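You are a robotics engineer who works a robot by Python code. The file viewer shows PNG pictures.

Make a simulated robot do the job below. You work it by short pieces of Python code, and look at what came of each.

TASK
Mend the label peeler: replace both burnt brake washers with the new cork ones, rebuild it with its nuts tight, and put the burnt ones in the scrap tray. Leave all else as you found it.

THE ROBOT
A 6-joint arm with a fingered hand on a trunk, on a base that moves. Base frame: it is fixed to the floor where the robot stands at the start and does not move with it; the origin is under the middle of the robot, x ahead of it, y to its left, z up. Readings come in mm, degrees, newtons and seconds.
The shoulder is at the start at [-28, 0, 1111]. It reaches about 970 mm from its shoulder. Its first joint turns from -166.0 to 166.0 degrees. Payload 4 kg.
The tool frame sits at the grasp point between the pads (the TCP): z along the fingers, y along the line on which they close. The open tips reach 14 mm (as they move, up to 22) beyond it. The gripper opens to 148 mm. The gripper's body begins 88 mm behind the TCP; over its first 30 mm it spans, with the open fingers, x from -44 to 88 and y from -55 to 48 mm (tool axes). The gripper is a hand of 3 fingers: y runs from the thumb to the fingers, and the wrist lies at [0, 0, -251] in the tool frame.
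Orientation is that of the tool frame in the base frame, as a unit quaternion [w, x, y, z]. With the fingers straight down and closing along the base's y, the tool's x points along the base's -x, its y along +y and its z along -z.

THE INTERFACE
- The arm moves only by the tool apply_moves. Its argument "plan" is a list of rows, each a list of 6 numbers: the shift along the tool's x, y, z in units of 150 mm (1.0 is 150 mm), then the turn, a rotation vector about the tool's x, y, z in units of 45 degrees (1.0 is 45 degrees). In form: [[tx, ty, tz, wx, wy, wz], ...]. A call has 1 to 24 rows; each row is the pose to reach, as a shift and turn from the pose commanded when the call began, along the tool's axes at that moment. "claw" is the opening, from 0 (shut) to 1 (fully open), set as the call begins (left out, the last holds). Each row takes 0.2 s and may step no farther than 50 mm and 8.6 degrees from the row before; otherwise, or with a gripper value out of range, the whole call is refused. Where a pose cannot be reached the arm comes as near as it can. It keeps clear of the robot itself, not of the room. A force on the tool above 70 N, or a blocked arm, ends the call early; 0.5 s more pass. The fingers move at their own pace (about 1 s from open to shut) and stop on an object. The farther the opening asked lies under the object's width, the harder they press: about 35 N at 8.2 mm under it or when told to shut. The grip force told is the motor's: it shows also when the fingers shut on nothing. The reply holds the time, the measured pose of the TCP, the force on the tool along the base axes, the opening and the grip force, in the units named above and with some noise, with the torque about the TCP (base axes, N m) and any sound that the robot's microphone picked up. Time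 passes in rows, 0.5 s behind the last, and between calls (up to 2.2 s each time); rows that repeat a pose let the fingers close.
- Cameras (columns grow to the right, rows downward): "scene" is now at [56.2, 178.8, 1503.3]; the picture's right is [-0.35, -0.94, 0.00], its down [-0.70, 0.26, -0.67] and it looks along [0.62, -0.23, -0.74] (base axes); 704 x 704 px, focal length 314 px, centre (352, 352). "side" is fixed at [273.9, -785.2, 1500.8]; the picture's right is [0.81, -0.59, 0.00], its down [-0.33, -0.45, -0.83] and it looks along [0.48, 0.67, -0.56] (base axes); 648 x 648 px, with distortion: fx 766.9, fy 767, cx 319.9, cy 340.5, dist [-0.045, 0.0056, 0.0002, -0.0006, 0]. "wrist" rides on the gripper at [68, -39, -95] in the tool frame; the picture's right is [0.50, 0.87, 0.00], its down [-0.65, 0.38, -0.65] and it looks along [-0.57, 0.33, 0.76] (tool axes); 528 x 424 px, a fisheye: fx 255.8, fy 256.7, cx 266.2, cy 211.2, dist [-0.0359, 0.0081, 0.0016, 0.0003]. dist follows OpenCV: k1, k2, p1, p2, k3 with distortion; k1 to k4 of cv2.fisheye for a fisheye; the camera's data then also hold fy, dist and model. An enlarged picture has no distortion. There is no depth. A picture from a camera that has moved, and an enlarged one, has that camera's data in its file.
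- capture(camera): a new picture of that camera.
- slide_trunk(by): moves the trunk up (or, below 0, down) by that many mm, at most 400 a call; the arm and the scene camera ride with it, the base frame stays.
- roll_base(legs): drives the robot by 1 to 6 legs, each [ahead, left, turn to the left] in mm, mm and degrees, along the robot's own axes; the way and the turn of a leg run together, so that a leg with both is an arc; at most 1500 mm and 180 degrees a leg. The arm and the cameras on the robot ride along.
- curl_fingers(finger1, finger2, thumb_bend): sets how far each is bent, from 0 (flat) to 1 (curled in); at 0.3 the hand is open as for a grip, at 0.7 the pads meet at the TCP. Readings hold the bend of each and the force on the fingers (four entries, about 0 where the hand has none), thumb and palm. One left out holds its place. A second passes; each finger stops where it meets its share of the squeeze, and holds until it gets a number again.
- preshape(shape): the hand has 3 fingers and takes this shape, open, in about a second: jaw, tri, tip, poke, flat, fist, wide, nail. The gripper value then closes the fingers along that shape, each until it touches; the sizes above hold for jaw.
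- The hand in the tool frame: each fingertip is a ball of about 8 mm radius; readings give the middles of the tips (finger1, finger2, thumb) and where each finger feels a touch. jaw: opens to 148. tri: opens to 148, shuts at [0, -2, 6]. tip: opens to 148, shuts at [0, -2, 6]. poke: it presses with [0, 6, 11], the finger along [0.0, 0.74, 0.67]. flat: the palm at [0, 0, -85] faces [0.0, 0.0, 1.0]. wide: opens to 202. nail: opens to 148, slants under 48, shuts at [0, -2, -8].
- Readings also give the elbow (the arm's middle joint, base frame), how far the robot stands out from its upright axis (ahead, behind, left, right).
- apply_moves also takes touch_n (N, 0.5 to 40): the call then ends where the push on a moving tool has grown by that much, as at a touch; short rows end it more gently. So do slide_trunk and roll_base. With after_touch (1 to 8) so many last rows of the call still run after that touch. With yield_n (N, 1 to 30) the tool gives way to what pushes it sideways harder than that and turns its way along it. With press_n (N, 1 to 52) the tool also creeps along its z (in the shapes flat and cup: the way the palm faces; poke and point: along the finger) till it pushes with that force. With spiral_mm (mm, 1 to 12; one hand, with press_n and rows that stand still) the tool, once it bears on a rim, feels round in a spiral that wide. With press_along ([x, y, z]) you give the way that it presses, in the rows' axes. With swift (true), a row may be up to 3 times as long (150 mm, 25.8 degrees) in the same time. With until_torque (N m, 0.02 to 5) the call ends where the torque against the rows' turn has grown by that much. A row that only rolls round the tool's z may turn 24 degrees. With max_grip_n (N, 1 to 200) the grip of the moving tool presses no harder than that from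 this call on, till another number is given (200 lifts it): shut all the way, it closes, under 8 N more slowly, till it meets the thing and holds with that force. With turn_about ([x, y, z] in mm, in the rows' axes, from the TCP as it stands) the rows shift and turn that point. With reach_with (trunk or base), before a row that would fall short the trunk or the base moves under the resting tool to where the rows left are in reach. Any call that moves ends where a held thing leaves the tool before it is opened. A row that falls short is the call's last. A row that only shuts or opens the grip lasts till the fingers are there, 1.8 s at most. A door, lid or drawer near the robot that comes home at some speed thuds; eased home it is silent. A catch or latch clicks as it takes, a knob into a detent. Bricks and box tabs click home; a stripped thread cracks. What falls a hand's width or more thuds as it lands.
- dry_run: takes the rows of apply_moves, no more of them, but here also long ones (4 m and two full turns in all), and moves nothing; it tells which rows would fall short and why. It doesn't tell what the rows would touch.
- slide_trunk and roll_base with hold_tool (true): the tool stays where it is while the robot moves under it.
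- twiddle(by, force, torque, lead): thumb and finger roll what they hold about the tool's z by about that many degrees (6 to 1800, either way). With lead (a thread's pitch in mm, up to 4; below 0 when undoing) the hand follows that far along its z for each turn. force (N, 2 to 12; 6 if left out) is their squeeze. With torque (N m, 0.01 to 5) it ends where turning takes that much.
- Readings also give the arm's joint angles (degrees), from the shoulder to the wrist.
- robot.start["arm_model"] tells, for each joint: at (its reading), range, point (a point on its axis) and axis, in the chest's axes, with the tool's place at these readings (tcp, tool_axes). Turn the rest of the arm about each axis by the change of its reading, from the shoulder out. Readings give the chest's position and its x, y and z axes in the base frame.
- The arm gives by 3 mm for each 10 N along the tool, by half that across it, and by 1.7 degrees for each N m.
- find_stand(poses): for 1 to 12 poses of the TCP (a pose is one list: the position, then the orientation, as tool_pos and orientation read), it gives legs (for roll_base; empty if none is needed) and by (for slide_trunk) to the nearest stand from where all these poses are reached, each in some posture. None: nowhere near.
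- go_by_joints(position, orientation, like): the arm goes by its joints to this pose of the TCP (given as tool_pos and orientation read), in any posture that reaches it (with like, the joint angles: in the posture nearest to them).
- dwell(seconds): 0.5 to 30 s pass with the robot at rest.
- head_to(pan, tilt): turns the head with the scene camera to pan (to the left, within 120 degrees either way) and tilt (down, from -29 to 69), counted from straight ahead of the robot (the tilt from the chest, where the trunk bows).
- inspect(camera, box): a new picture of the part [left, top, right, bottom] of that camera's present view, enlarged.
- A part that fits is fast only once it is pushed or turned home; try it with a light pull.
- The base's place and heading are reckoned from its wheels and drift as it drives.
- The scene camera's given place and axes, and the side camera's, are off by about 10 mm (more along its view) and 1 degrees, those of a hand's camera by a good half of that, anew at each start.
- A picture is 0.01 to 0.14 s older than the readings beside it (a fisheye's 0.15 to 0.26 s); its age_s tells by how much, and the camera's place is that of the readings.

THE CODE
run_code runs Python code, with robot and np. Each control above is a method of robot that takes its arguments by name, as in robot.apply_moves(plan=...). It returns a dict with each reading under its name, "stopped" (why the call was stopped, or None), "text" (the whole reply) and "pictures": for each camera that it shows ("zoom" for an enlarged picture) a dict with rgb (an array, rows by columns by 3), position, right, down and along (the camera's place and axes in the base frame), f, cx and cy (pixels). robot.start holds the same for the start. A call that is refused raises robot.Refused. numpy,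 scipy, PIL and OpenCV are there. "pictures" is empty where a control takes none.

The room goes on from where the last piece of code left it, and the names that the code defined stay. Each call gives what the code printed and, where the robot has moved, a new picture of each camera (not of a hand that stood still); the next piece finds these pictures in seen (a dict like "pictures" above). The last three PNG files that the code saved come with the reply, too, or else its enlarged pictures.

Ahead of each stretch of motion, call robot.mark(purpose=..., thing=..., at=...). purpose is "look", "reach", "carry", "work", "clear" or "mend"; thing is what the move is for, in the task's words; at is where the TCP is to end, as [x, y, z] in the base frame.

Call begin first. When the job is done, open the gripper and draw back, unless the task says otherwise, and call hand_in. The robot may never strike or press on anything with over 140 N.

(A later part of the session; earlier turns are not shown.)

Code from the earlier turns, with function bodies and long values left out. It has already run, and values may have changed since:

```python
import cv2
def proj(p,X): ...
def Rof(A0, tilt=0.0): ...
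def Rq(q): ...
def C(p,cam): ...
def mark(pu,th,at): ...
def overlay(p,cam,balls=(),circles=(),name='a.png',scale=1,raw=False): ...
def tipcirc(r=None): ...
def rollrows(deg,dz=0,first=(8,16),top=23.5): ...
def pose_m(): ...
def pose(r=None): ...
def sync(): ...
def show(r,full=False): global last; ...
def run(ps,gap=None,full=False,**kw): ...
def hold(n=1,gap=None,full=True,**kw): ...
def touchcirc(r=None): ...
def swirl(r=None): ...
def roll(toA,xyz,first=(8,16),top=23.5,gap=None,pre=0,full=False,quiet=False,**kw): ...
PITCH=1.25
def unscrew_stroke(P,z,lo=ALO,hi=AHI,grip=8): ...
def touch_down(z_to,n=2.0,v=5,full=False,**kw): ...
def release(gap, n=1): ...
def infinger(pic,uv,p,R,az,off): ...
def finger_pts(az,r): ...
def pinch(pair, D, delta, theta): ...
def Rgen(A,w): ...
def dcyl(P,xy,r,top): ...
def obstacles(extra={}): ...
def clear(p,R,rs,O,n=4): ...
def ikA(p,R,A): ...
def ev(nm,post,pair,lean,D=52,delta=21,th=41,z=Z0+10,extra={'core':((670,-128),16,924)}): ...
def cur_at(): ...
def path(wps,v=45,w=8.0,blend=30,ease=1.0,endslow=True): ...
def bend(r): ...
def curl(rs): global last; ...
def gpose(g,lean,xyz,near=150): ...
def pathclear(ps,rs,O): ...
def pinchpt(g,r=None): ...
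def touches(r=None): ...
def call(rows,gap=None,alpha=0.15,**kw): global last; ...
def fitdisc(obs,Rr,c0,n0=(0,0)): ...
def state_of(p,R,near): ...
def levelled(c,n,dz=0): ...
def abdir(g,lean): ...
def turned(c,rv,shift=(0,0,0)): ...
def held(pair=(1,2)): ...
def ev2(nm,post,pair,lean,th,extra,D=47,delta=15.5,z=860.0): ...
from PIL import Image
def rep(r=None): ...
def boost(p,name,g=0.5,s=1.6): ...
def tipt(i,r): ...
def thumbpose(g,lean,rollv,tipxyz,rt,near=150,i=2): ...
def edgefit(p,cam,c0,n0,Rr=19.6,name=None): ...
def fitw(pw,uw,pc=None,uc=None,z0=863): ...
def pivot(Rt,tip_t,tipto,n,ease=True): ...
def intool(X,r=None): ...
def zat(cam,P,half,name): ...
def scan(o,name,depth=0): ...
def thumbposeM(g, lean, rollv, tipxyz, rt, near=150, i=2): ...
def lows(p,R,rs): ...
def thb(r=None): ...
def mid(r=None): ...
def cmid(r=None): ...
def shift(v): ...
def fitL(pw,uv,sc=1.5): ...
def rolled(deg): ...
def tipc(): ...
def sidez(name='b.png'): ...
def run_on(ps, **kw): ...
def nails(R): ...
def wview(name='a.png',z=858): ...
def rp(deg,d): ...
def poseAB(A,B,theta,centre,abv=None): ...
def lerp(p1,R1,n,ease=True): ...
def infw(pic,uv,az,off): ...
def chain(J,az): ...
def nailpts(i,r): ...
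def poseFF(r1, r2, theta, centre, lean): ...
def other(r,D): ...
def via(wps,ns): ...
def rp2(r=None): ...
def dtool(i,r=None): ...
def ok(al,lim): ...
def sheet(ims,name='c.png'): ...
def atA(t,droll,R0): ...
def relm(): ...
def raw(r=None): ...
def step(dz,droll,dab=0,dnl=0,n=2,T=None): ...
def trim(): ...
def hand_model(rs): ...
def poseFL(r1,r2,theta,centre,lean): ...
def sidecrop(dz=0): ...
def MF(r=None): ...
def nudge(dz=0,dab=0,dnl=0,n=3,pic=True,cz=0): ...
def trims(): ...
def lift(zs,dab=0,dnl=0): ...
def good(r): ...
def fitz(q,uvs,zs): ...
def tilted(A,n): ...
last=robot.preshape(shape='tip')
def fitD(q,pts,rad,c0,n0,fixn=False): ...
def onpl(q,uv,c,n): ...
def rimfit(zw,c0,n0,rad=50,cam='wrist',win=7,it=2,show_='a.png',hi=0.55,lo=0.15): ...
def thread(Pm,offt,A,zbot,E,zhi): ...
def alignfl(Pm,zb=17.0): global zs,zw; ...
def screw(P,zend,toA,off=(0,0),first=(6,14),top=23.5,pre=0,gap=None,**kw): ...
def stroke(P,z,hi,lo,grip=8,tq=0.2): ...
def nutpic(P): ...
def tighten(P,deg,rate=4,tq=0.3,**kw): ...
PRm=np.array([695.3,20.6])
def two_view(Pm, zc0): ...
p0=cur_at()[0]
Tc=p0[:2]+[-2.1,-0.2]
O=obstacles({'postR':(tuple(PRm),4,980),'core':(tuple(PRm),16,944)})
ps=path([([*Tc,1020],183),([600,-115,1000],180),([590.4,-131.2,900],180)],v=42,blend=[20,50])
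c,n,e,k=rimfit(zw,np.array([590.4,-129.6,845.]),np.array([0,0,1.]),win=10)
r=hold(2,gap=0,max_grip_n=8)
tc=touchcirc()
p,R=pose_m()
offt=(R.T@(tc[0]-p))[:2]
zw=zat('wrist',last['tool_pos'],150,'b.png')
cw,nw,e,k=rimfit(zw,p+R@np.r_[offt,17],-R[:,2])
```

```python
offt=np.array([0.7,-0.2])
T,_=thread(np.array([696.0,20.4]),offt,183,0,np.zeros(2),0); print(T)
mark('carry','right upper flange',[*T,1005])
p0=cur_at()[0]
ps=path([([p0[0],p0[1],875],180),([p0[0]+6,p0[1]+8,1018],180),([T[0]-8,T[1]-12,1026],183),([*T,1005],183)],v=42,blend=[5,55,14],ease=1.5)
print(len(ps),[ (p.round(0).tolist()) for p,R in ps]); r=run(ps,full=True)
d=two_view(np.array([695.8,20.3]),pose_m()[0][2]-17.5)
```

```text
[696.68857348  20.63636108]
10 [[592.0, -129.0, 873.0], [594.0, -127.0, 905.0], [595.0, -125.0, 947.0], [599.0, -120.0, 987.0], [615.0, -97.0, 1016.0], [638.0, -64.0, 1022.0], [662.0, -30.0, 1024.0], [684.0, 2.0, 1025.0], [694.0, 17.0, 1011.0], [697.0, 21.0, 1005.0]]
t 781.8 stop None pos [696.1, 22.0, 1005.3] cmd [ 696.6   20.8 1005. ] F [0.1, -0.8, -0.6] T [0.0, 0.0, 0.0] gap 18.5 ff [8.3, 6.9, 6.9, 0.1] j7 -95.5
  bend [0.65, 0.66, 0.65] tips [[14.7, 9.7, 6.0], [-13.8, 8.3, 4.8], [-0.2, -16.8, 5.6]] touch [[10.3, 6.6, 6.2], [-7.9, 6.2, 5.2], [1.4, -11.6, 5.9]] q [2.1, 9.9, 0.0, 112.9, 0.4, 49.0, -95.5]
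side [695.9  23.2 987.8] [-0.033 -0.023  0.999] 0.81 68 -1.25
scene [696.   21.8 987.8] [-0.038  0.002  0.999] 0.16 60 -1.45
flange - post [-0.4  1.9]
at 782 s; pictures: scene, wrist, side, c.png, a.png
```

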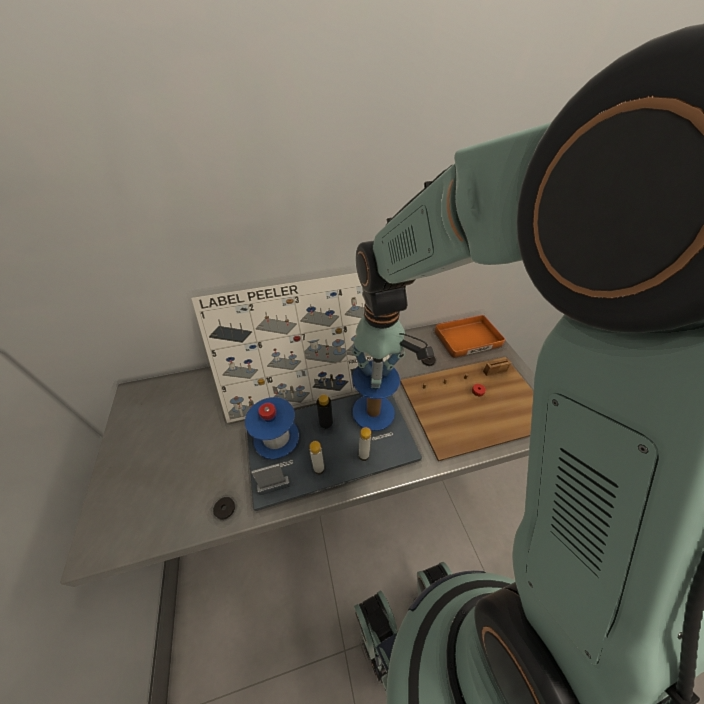

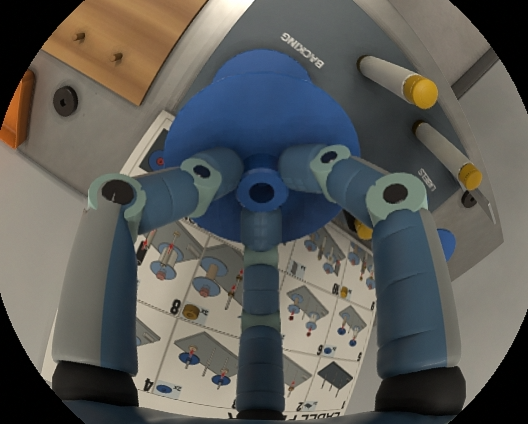

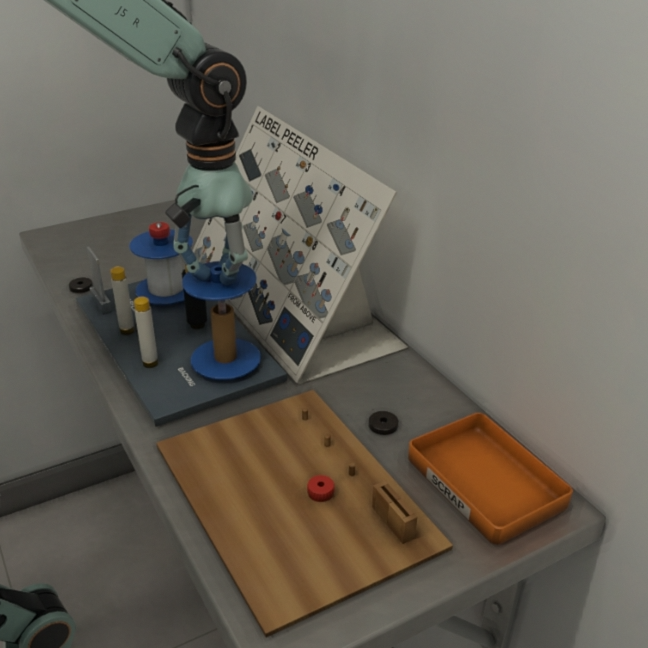

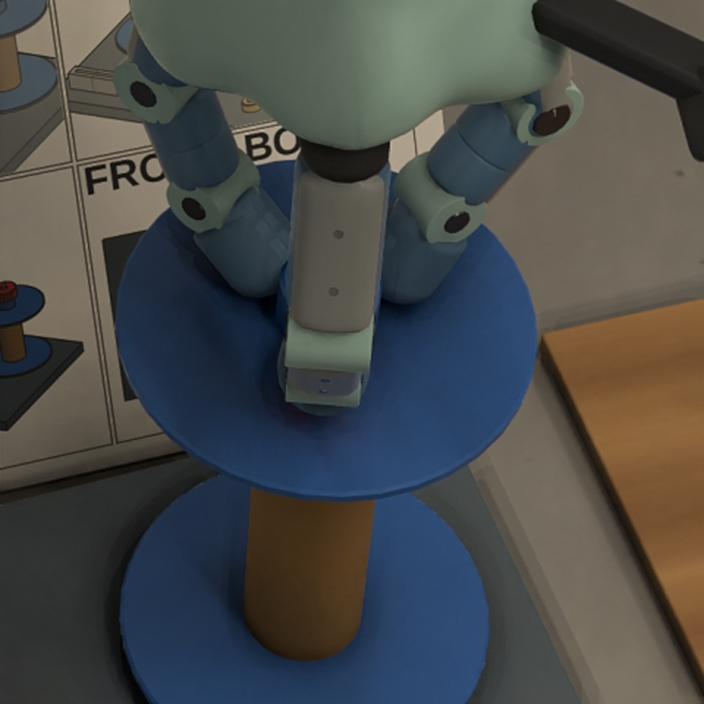

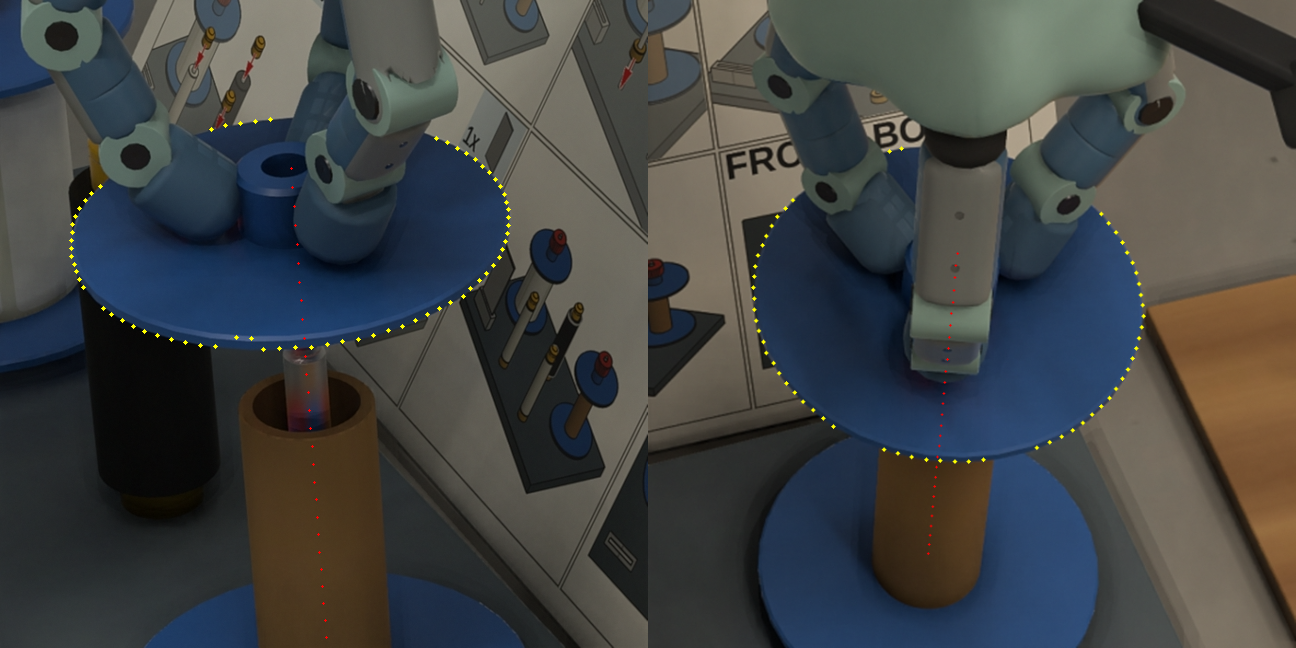

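```python
p0=cur_at()[0]; Tq=p0[:2]+[0.6,-1.8]
mark('carry','right upper flange',[*Tq,960.6])
r=run(path([([*Tq,1002],183),([*Tq,957],183)],v=4,blend=1,ease=0),touch_n=3.5,full=True,alpha=0)
zs=zat('side',[*PRm,950],50,'c.png')
```

```text
t 785.1 stop stopped in row 13: the force on the tool changed by as much as was asked; the commanded pose now lies on the row's line, as far along as the tool got pos [696.1, 19.4, 961.9] cmd [697.2  19.  961.9] F [0.3, 0.3, 0.8] T [0.0, -0.03, -0.02] gap 19.0 ff [9.0, 6.8, 7.3, 0.1] j7 -95.9
  bend [0.65, 0.66, 0.65] tips [[14.7, 9.7, 6.0], [-14.2, 8.9, 6.0], [-0.2, -16.8, 5.6]] touch [[10.5, 5.8, 6.4], [-8.8, 7.1, 6.1], [2.1, -12.5, 6.1]] q [2.3, 14.3, 0.0, 115.3, 0.5, 42.3, -95.9]
at 785 s; pictures: scene, wrist, side, c.png
```

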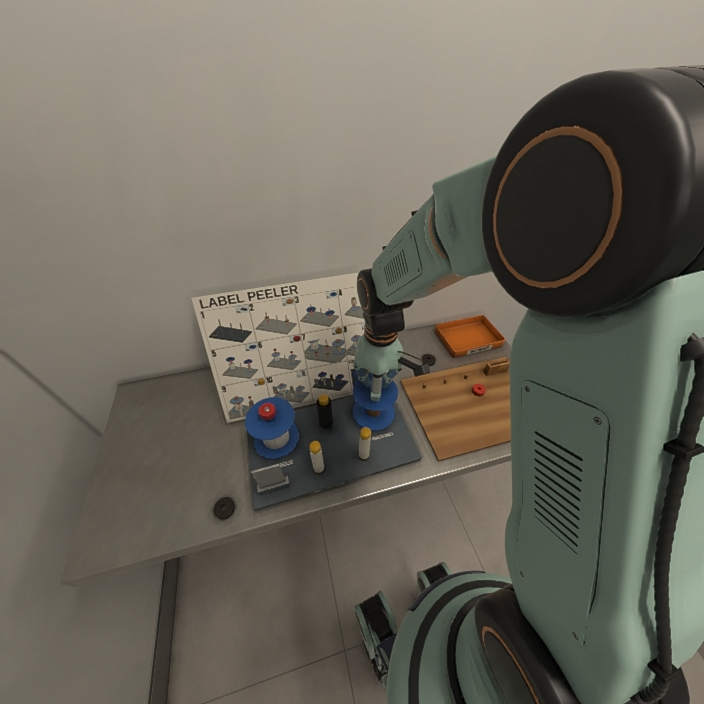

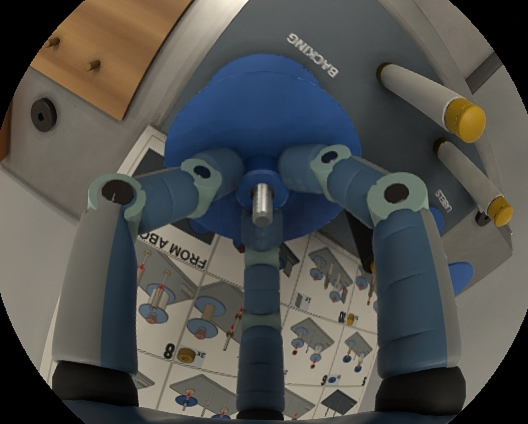

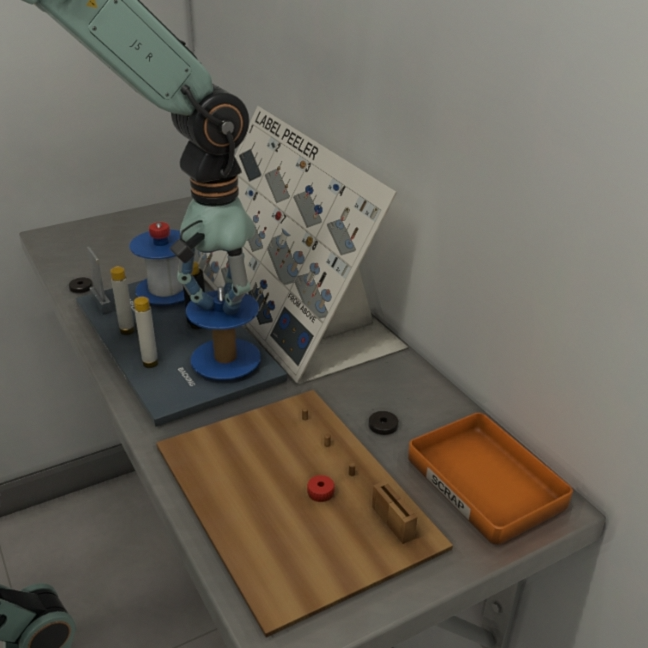

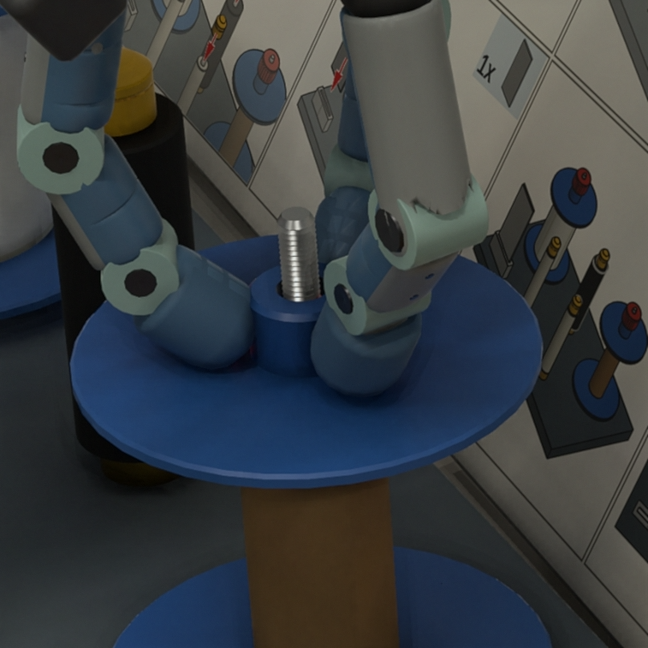

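```python
mark('clear','right upper flange',[*Tq,1015])
r=release(50); show(r)
O=obstacles({'postR':(tuple(PRm),4,980),'fl':(tuple(PRm),50,946)})
ps=path([([*Tq,1020],183),([666,-235,985],193),([662,-262.4,893],195)],v=44,blend=[20,60])
print(len(ps),pathclear(ps[2:],[31,31,31],O))
mark('reach','right nut',[662,-262.4,893])
r=run_on(ps)
zw=zat('wrist',[662,-262.4,852],70,'b.png'); q=C(zw,'wrist')
def circ(zw,cam,P,rads,name):
    q=C(zw,cam); th=np.radians(np.arange(0,360,10)); v=zw['rgb'].copy()
    for rad in rads:
        for u in np.array(proj(q,np.c_[P[0]+rad*np.cos(th),P[1]+rad*np.sin(th),np.full(36,P[2])])): cv2.circle(v,(int(round(u[0])),int(round(u[1]))),1,(0,255,0),-1)
    Image.fromarray(v).save(name)
circ(zw,'wrist',[662,-262.4,857],(15,4),'b.png')
```

```text
t 787.0 stop None pos [696.2, 19.4, 961.6] cmd [697.1  19.1 961.9] F [0.1, 0.2, 0.1] T [0.0, -0.02, 0.0] gap 49.1 ff [0.0, 0.2, 0.3, 0.1] j7 -95.8
11 (34.5, 'f1', 'postR', 0)
t 789.7 stop None pos [662.9, -261.2, 891.4] cmd [ 662.1 -262.2  892.8] F [0.5, 0.2, 0.3] T [0.0, 0.04, 0.01] gap 50.1 ff [0.0, 0.1, 0.1, 0.0] j7 -148.3
at 790 s; pictures: scene, wrist, side, b.png
```

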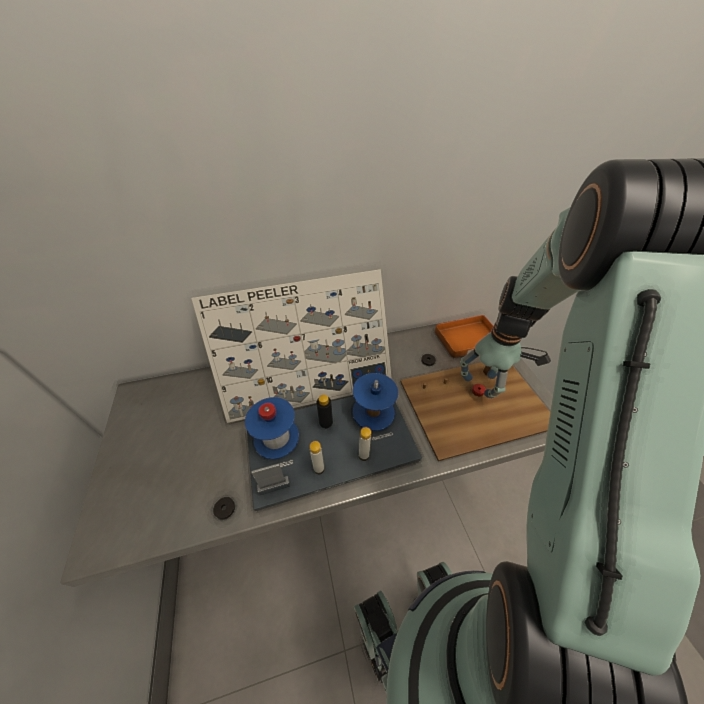

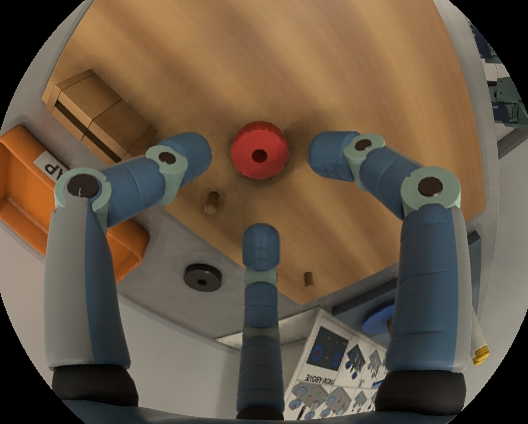

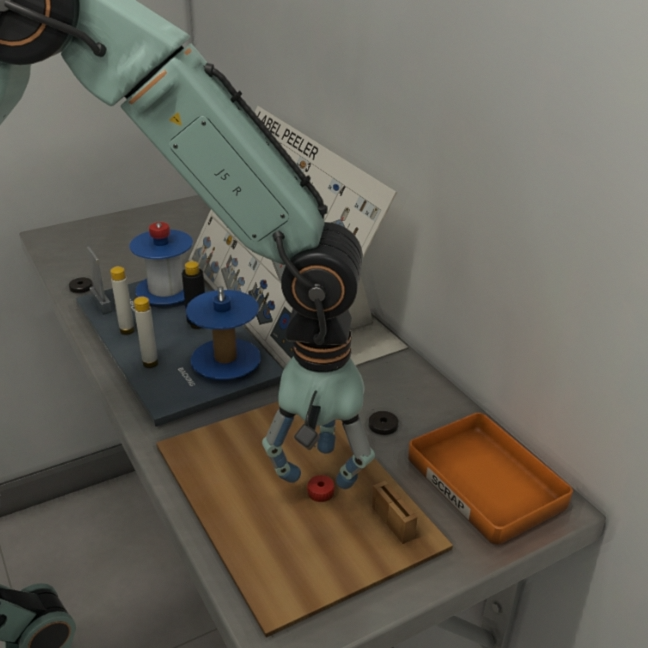

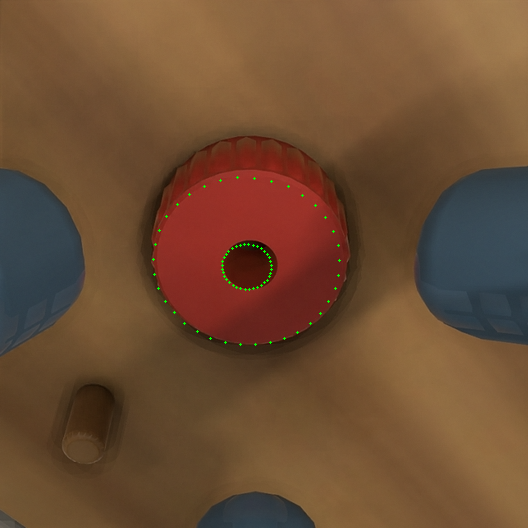

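```python
mark('reach','right nut',[661.4,-262.7,858.3])
r=run(path([([661.4,-262.7,875],195),([661.4,-262.7,858.5],195)],v=16,blend=8))
r=hold(2,gap=0,max_grip_n=8)
tc=touchcirc(); print(tc,swirl())
p,R=pose_m(); offt=(R.T@(tc[0]-p))[:2]; print('offt',offt)
zw=zat('wrist',last['tool_pos'],60,'b.png'); circ(zw,'wrist',[*tc[0][:2],857],(15.5,4),'b.png')
print(ikA(np.array([*PRm,1000]),Rof(246),246))
```

```text
t 790.7 stop None pos [661.4, -262.5, 857.2] cmd [ 661.4 -262.7  858.5] F [0.4, 0.8, 1.9] T [0.03, -0.01, 0.0] gap 50.2 ff [0.1, 0.9, 0.2, 0.0] j7 -149.0
t 791.6 stop None pos [661.2, -262.7, 857.4] cmd [ 661.4 -262.7  858.5] F [-0.1, -0.8, 2.2] T [-0.05, -0.03, 0.0] gap 30.5 ff [0.0, 0.2, 1.7, 0.1] j7 -148.9
  bend [0.62, 0.61, 0.62] tips [[20.3, 11.4, 5.9], [-21.1, 12.2, 5.6], [-0.2, -21.5, 5.8]] touch [None, None, [-1.4, -23.3, 14.2]] q [36.8, 34.0, 0.0, 104.5, 8.4, 35.2, -148.9]
None (array([-0.7, -0. , -0.5]), array([23.3, 24.4, 21.5]))
Traceback (most recent call last):
  File "code338", line 5, in <module>
    p,R=pose_m(); offt=(R.T@(tc[0]-p))[:2]; print('offt',offt)
                             ~~^^^
TypeError: 'NoneType' object is not subscriptable
at 792 s; pictures: scene, wrist, side
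```

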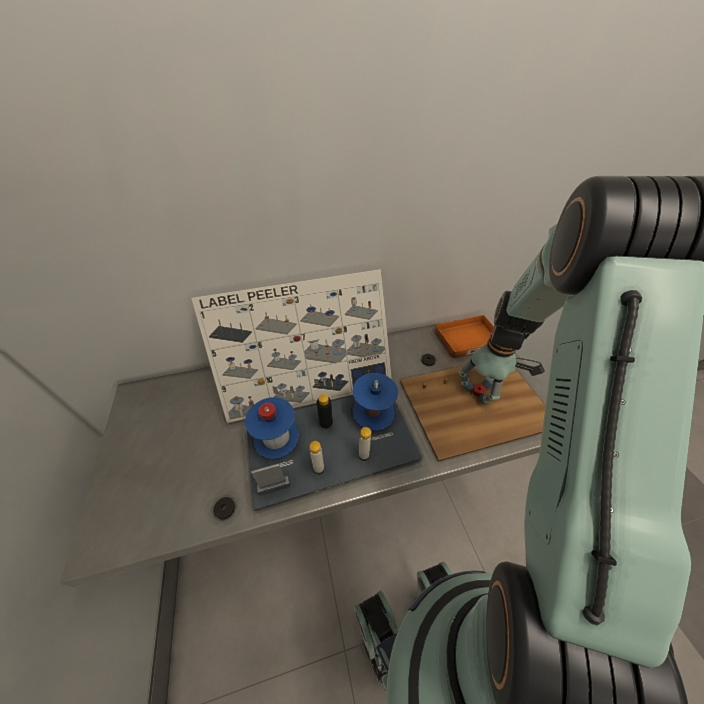

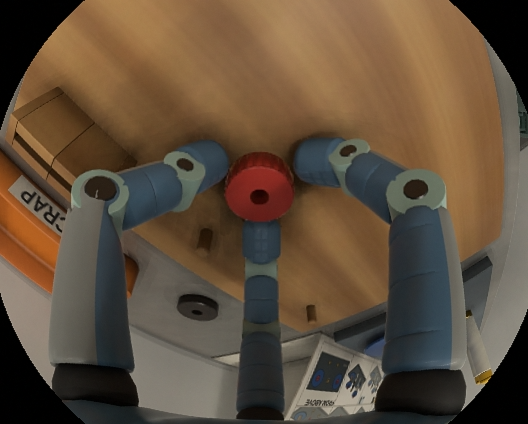

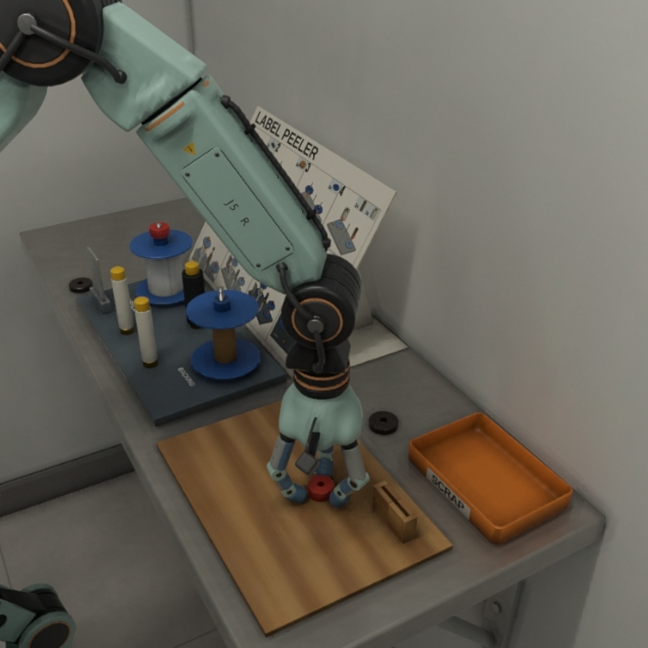

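```python
r=call([[0,0,-1.0/150,0,0,0]]*2,0,max_grip_n=8); show(r,True)
tc=touchcirc(); print(tc,swirl())
if tc:
    p,R=pose_m(); offt=(R.T@(tc[0]-p))[:2]; print('offt',offt)
    zw=zat('wrist',last['tool_pos'],60,'b.png'); circ(zw,'wrist',[*tc[0][:2],857],(15.5,4),'b.png')
print(ikA(np.array([*PRm,1000]),Rof(246),246))
```

```text
t 792.4 stop None pos [661.0, -261.7, 858.8] cmd [ 661.3 -262.5  859.4] F [0.4, -0.5, -0.2] T [-0.01, 0.04, 0.01] gap 25.1 ff [7.3, 7.2, 7.8, 0.1] j7 -148.8
  bend [0.63, 0.63, 0.64] tips [[18.1, 9.8, 5.1], [-19.2, 11.8, 6.0], [-0.4, -19.5, 6.6]] touch [[13.0, 7.6, 4.7], [-13.3, 9.0, 6.5], [0.1, -14.2, 6.0]] q [36.7, 34.0, 0.0, 104.4, 8.5, 35.3, -148.8]
(array([ 661.28, -260.71,  853.07]), np.float64(30.2)) (array([-1.6, -1.6, -1.2]), array([20.6, 22.5, 19.5]))
offt [-0.54224665  0.89203907]
([2.0, 10.0, 114.0, 0.0, 48.0, -159.0], np.float64(0.0))
at 792 s; pictures: scene, wrist, side, b.png
```

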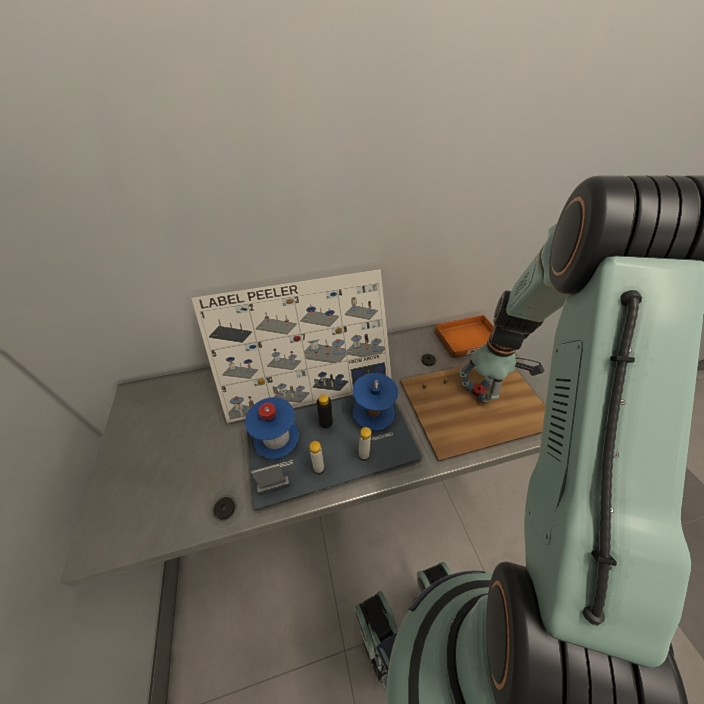

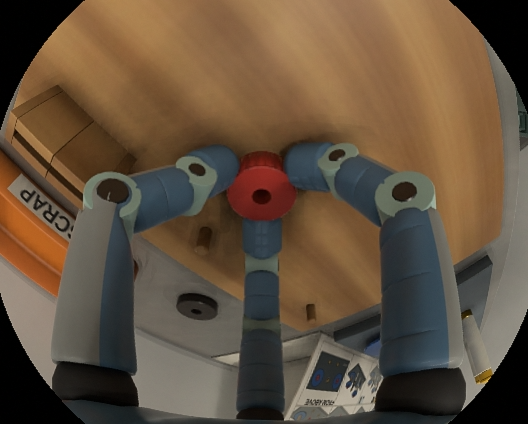

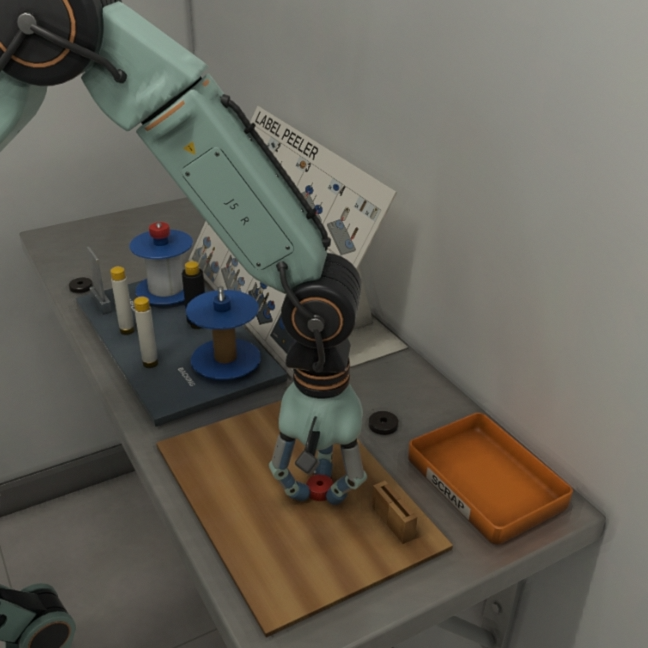

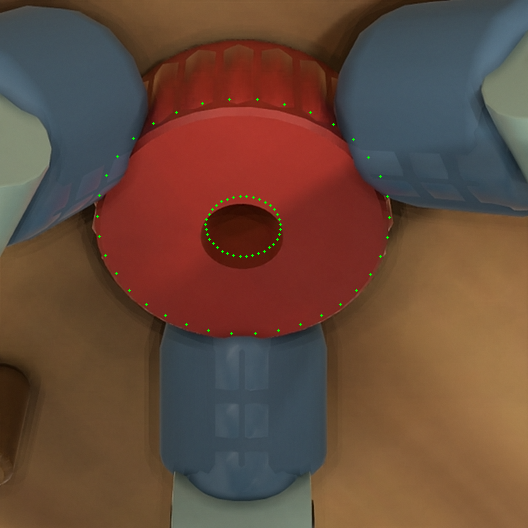

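```python
offt=np.array([-0.5,0.8])
T,_=thread(np.array([696.0,20.3]),offt,246,0,np.zeros(2),0); print(T)
mark('carry','right nut',[*T,1001])
p0=cur_at()[0]
ps=path([([p0[0],p0[1],875],195),([p0[0]+5,p0[1]+40,1010],212),([T[0]-3,T[1]-18,1022],244),([*T,1001],246)],v=42,blend=[5,60,14],ease=1.5)
print(len(ps),[ (p.round(0).tolist()) for p,R in ps]); r=run(ps,full=True)
def nutviews(Pm):
    zs=zat('side',[*Pm,980],22,'c.png'); zc=zat('scene',[*Pm,980],20,'a.png'); zw=zat('wrist',last['tool_pos'],70,'b.png')
    return zs,zc,zw
zs,zc,zw=nutviews(PRm)
```

```text
[696.52746804  19.51783796]
12 [[661.0, -263.0, 870.0], [662.0, -255.0, 901.0], [664.0, -243.0, 940.0], [666.0, -229.0, 977.0], [669.0, -200.0, 1004.0], [674.0, -161.0, 1013.0], [679.0, -121.0, 1015.0], [683.0, -81.0, 1018.0], [688.0, -41.0, 1020.0], [693.0, -3.0, 1020.0], [696.0, 15.0, 1007.0], [697.0, 20.0, 1001.0]]
t 795.2 stop None pos [696.7, 17.6, 999.6] cmd [ 696.6   19.2 1000.8] F [-0.2, -0.4, 0.5] T [-0.01, -0.01, 0.0] gap 25.1 ff [6.9, 7.3, 7.5, 0.0] j7 -159.1
  bend [0.64, 0.63, 0.64] tips [[18.8, 10.4, 4.9], [-18.6, 10.9, 5.8], [-0.4, -19.5, 6.6]] touch [[13.1, 8.0, 5.0], [-13.3, 9.1, 5.6], [-0.2, -13.8, 5.8]] q [2.4, 10.4, 0.0, 113.5, 0.4, 47.7, -159.1]
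at 795 s; pictures: scene, wrist, side, c.png, a.png, b.png
```

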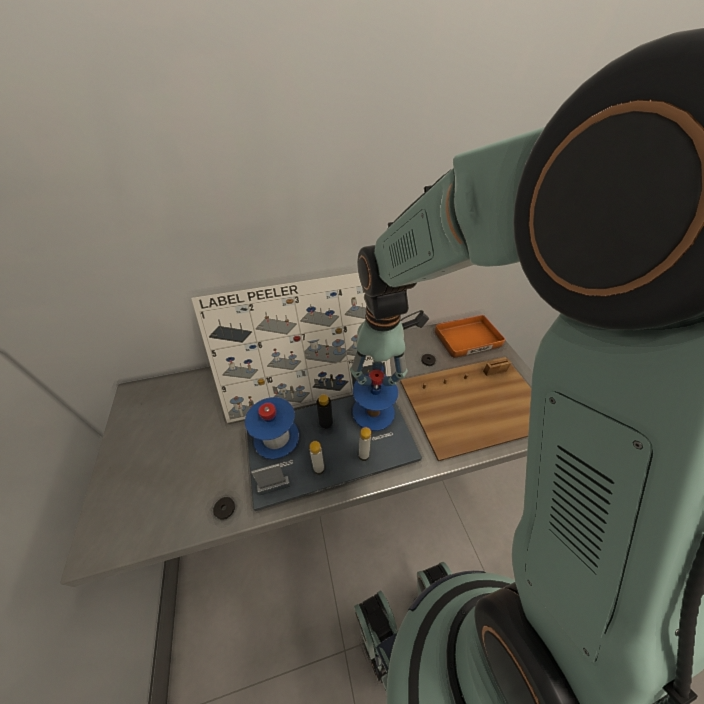

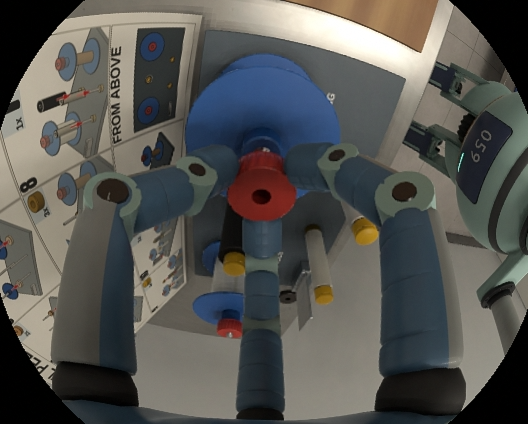

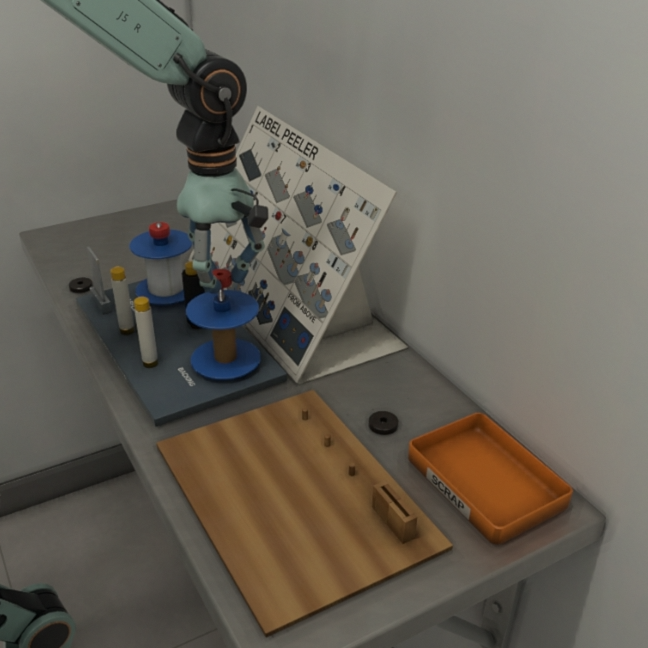

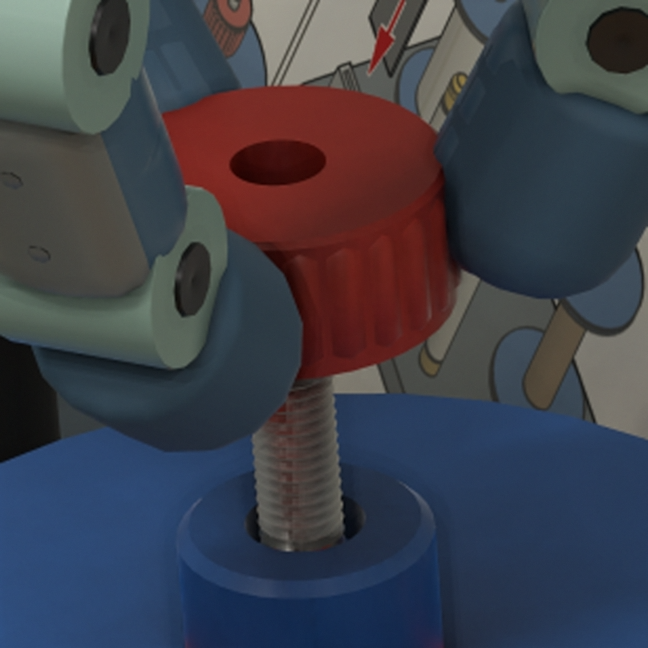

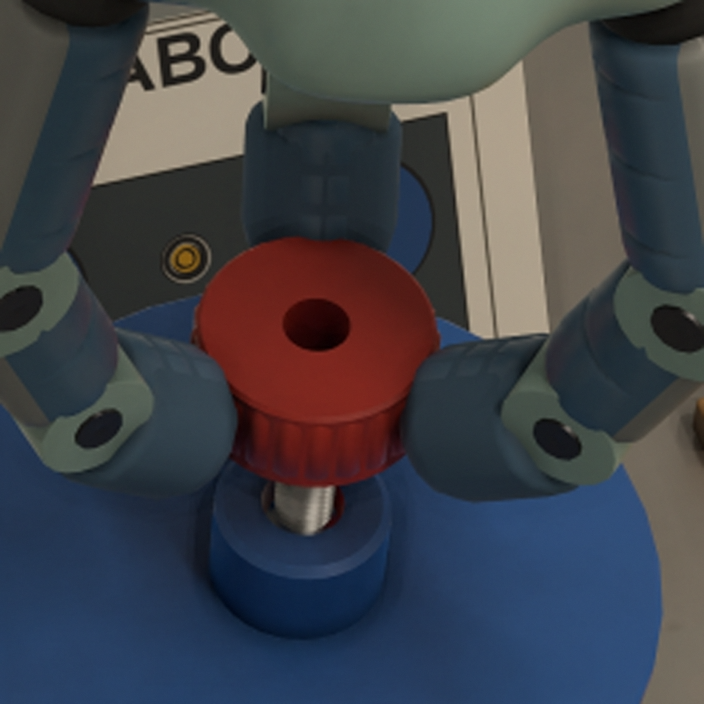

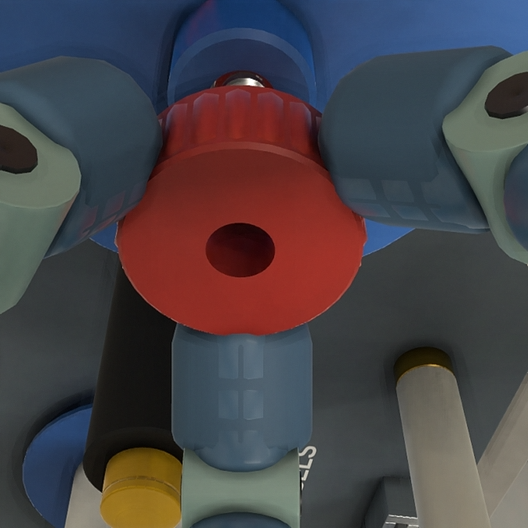

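```python
p0=cur_at()[0]; Tn=p0[:2]+[-0.15,-0.55]
mark('carry','right nut',[*Tn,981.6])
r=run(path([([*Tn,999],246),([*Tn,977],246)],v=3,blend=1,ease=0),touch_n=3,full=True,alpha=0)
print(touchcirc())
zs,zc,zw=nutviews(PRm)
```

```text
t 797.4 stop stopped in row 8: the force on the tool changed by as much as was asked; the commanded pose now lies on the row's line, as far along as the tool got pos [696.0, 17.6, 980.9] cmd [696.4  18.7 980.9] F [0.1, -0.2, 0.1] T [0.03, 0.0, 0.02] gap 25.7 ff [6.9, 8.1, 7.3, 0.0] j7 -159.3
  bend [0.64, 0.62, 0.64] tips [[17.3, 11.6, 5.1], [-18.6, 10.9, 5.8], [-0.4, -19.5, 6.6]] touch [[11.1, 8.0, 3.8], [-14.9, 9.4, 5.6], [0.5, -14.5, 5.7]] q [2.5, 12.1, 0.0, 114.7, 0.6, 44.6, -159.3]
(array([696.43,  19.97, 975.87]), np.float64(30.7))
at 797 s; pictures: scene, wrist, side, c.png, a.png, b.png
```

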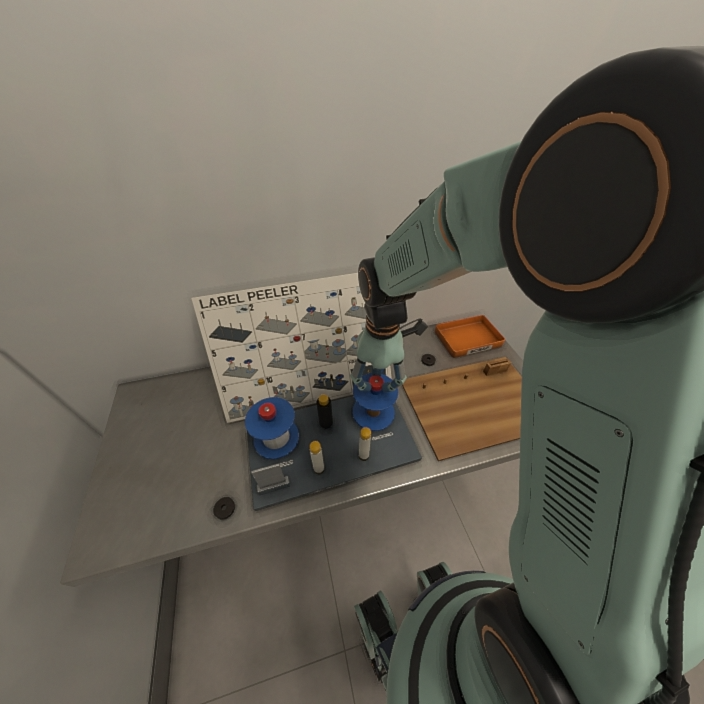

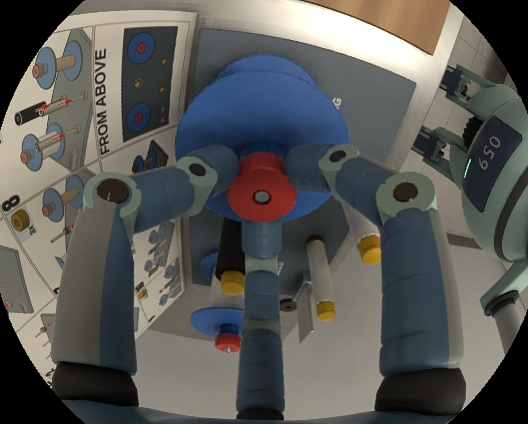

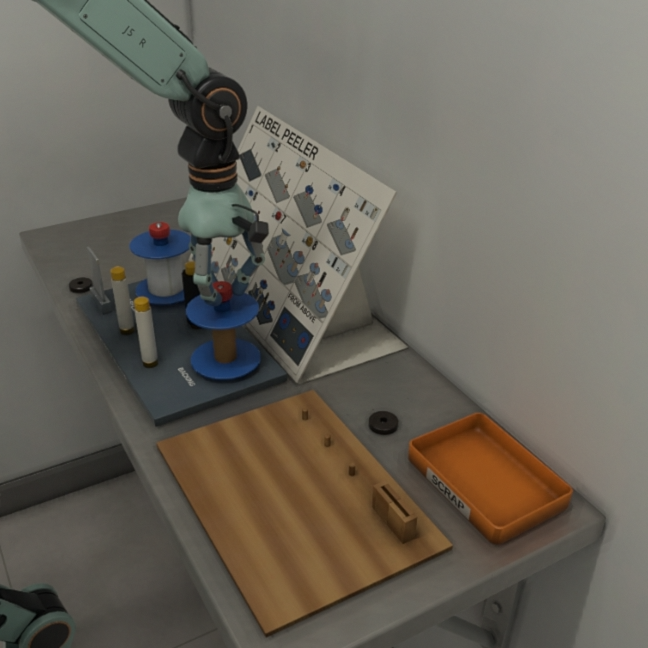

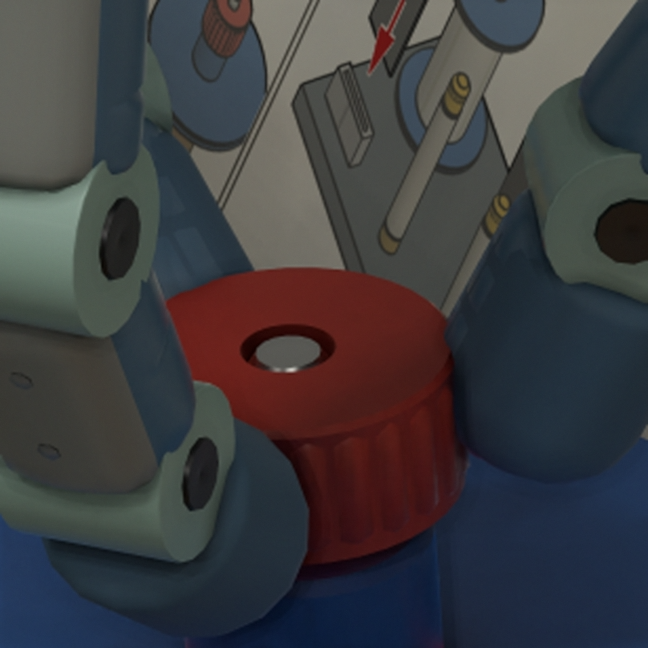

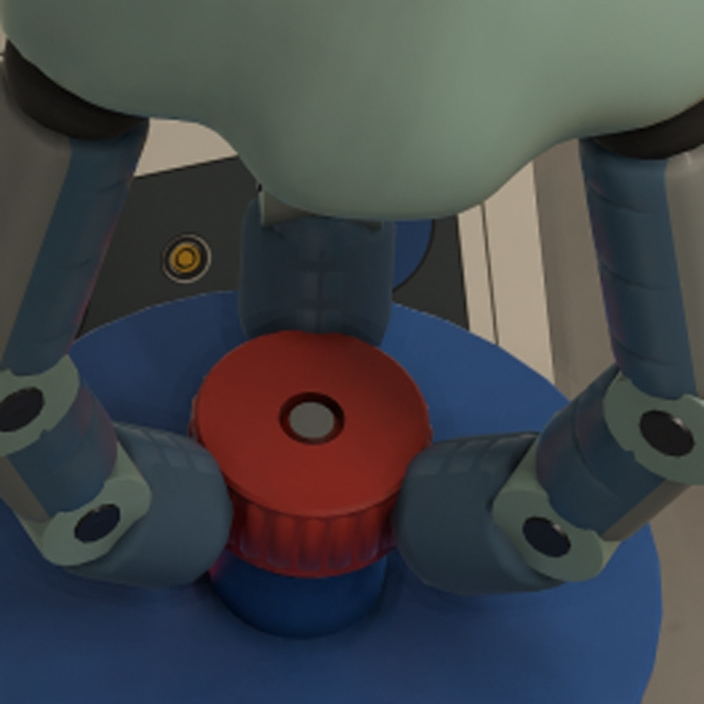

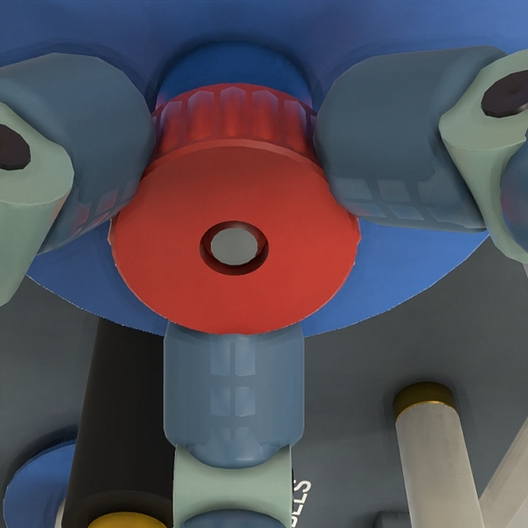

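```python
offn=np.array([-0.6,0.9]); PRc=cur_at()[0][:2]+(Rof(246)@np.r_[offn,0])[:2]; print(PRc,PITCH)
mark('work','right nut',[*PRc,972.5])
a=nutpic(PRm)
r=screw(PRc,979.3,-68,off=offn,until_torque=0.2)
b=nutpic(PRm); Image.fromarray(np.hstack([a,b])).save('c.png')
```

```text
[695.82519891  19.59435252] 1.25
t 800.7 A -68 stop None pos [697.6, 19.1, 978.4] cmd [696.9  19.4 979.3] F [0.3, -0.2, -0.1] Tz 0.02 gap 26.3 ff [7.1, 7.3, 7.0] swirl [-0.2 -1.7 -1.2] (array([696.12,  19.17, 972.97]), np.float64(31.1))
at 801 s; pictures: scene, wrist, side, c.png
```

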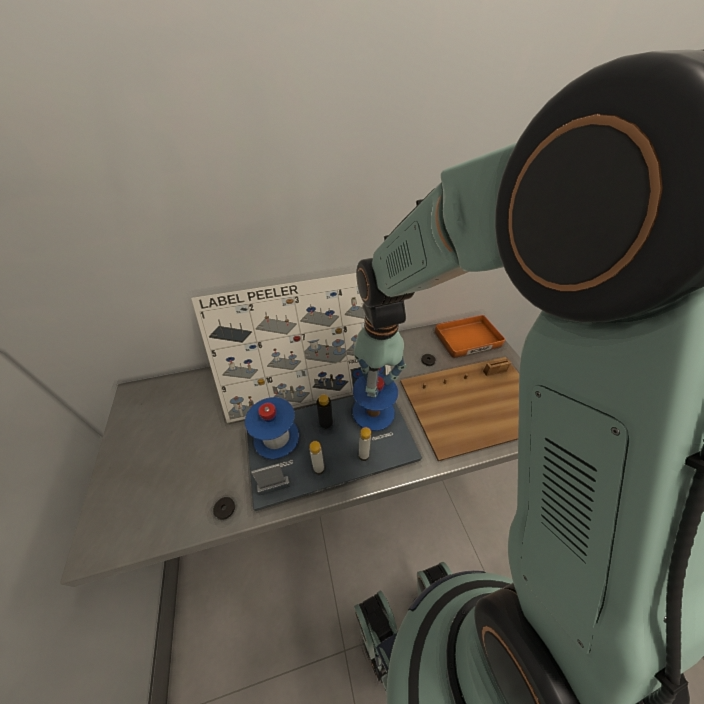

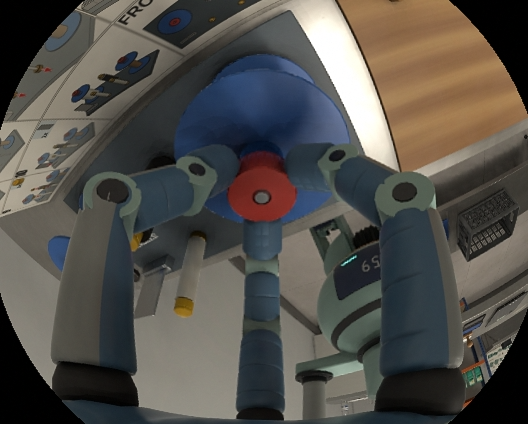

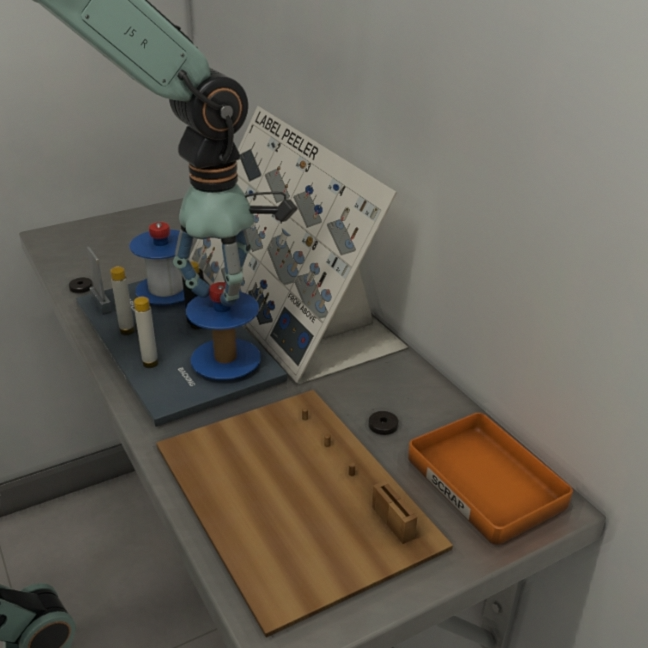

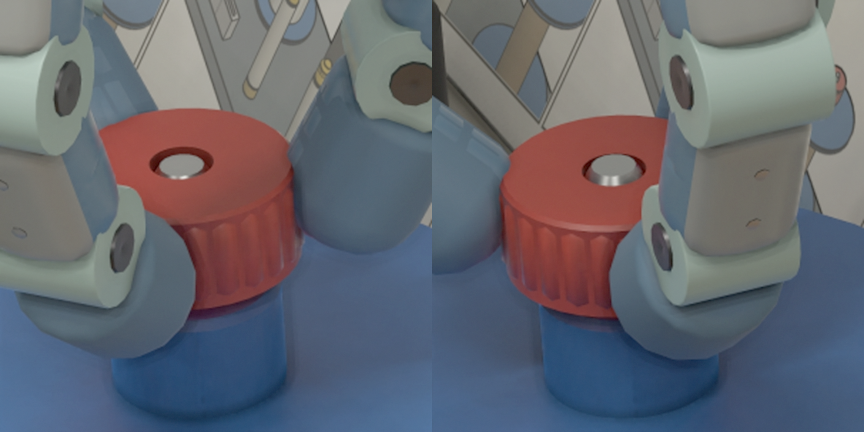

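```python
PRc=np.array([696.0,19.6]); ims=[]
for i in range(3):
    r=stroke(PRc,977.9-1.1*i,248,-70,tq=0.2)
    ims.append(nutpic(PRm))
    if r['stopped']: break
Image.fromarray(np.hstack(ims)).save('c.png')
```

```text
open err [ 0.5  0.3 -0.6]
t 808.9 A -70 stop None pos [697.2, 17.8, 975.8] cmd [696.   19.6 976.8] F [0.2, 0.0, -0.2] Tz 0.0 gap 25.5 ff [4.8, 4.9, 4.6] swirl [-0.9  2.8  1.7] (array([696.06,  17.34, 969.97]), np.float64(31.7)) 
   open err [-0.4 -2.  -0.1]
t 817.1 A -70 stop None pos [696.3, 19.7, 973.9] cmd [696.   19.6 975.7] F [-0.7, -2.2, 0.1] Tz 0.02 gap 26.3 ff [6.8, 6.8, 5.5] swirl [-2.7 -0.5  0.6] (array([696.4 ,  20.16, 968.5 ]), np.float64(30.5)) 
   open err [ 0.5 -0.2 -2.3]
t 825.3 A -70 stop None pos [697.3, 18.1, 972.8] cmd [696.   19.6 974.6] F [0.9, 1.0, -0.4] Tz 0.04 gap 24.7 ff [7.4, 7.7, 7.6] swirl [ 0.4  1.  -0.8] (array([696.7 ,  18.11, 966.77]), np.float64(30.4))
at 825 s; pictures: scene, wrist, side, c.png
```

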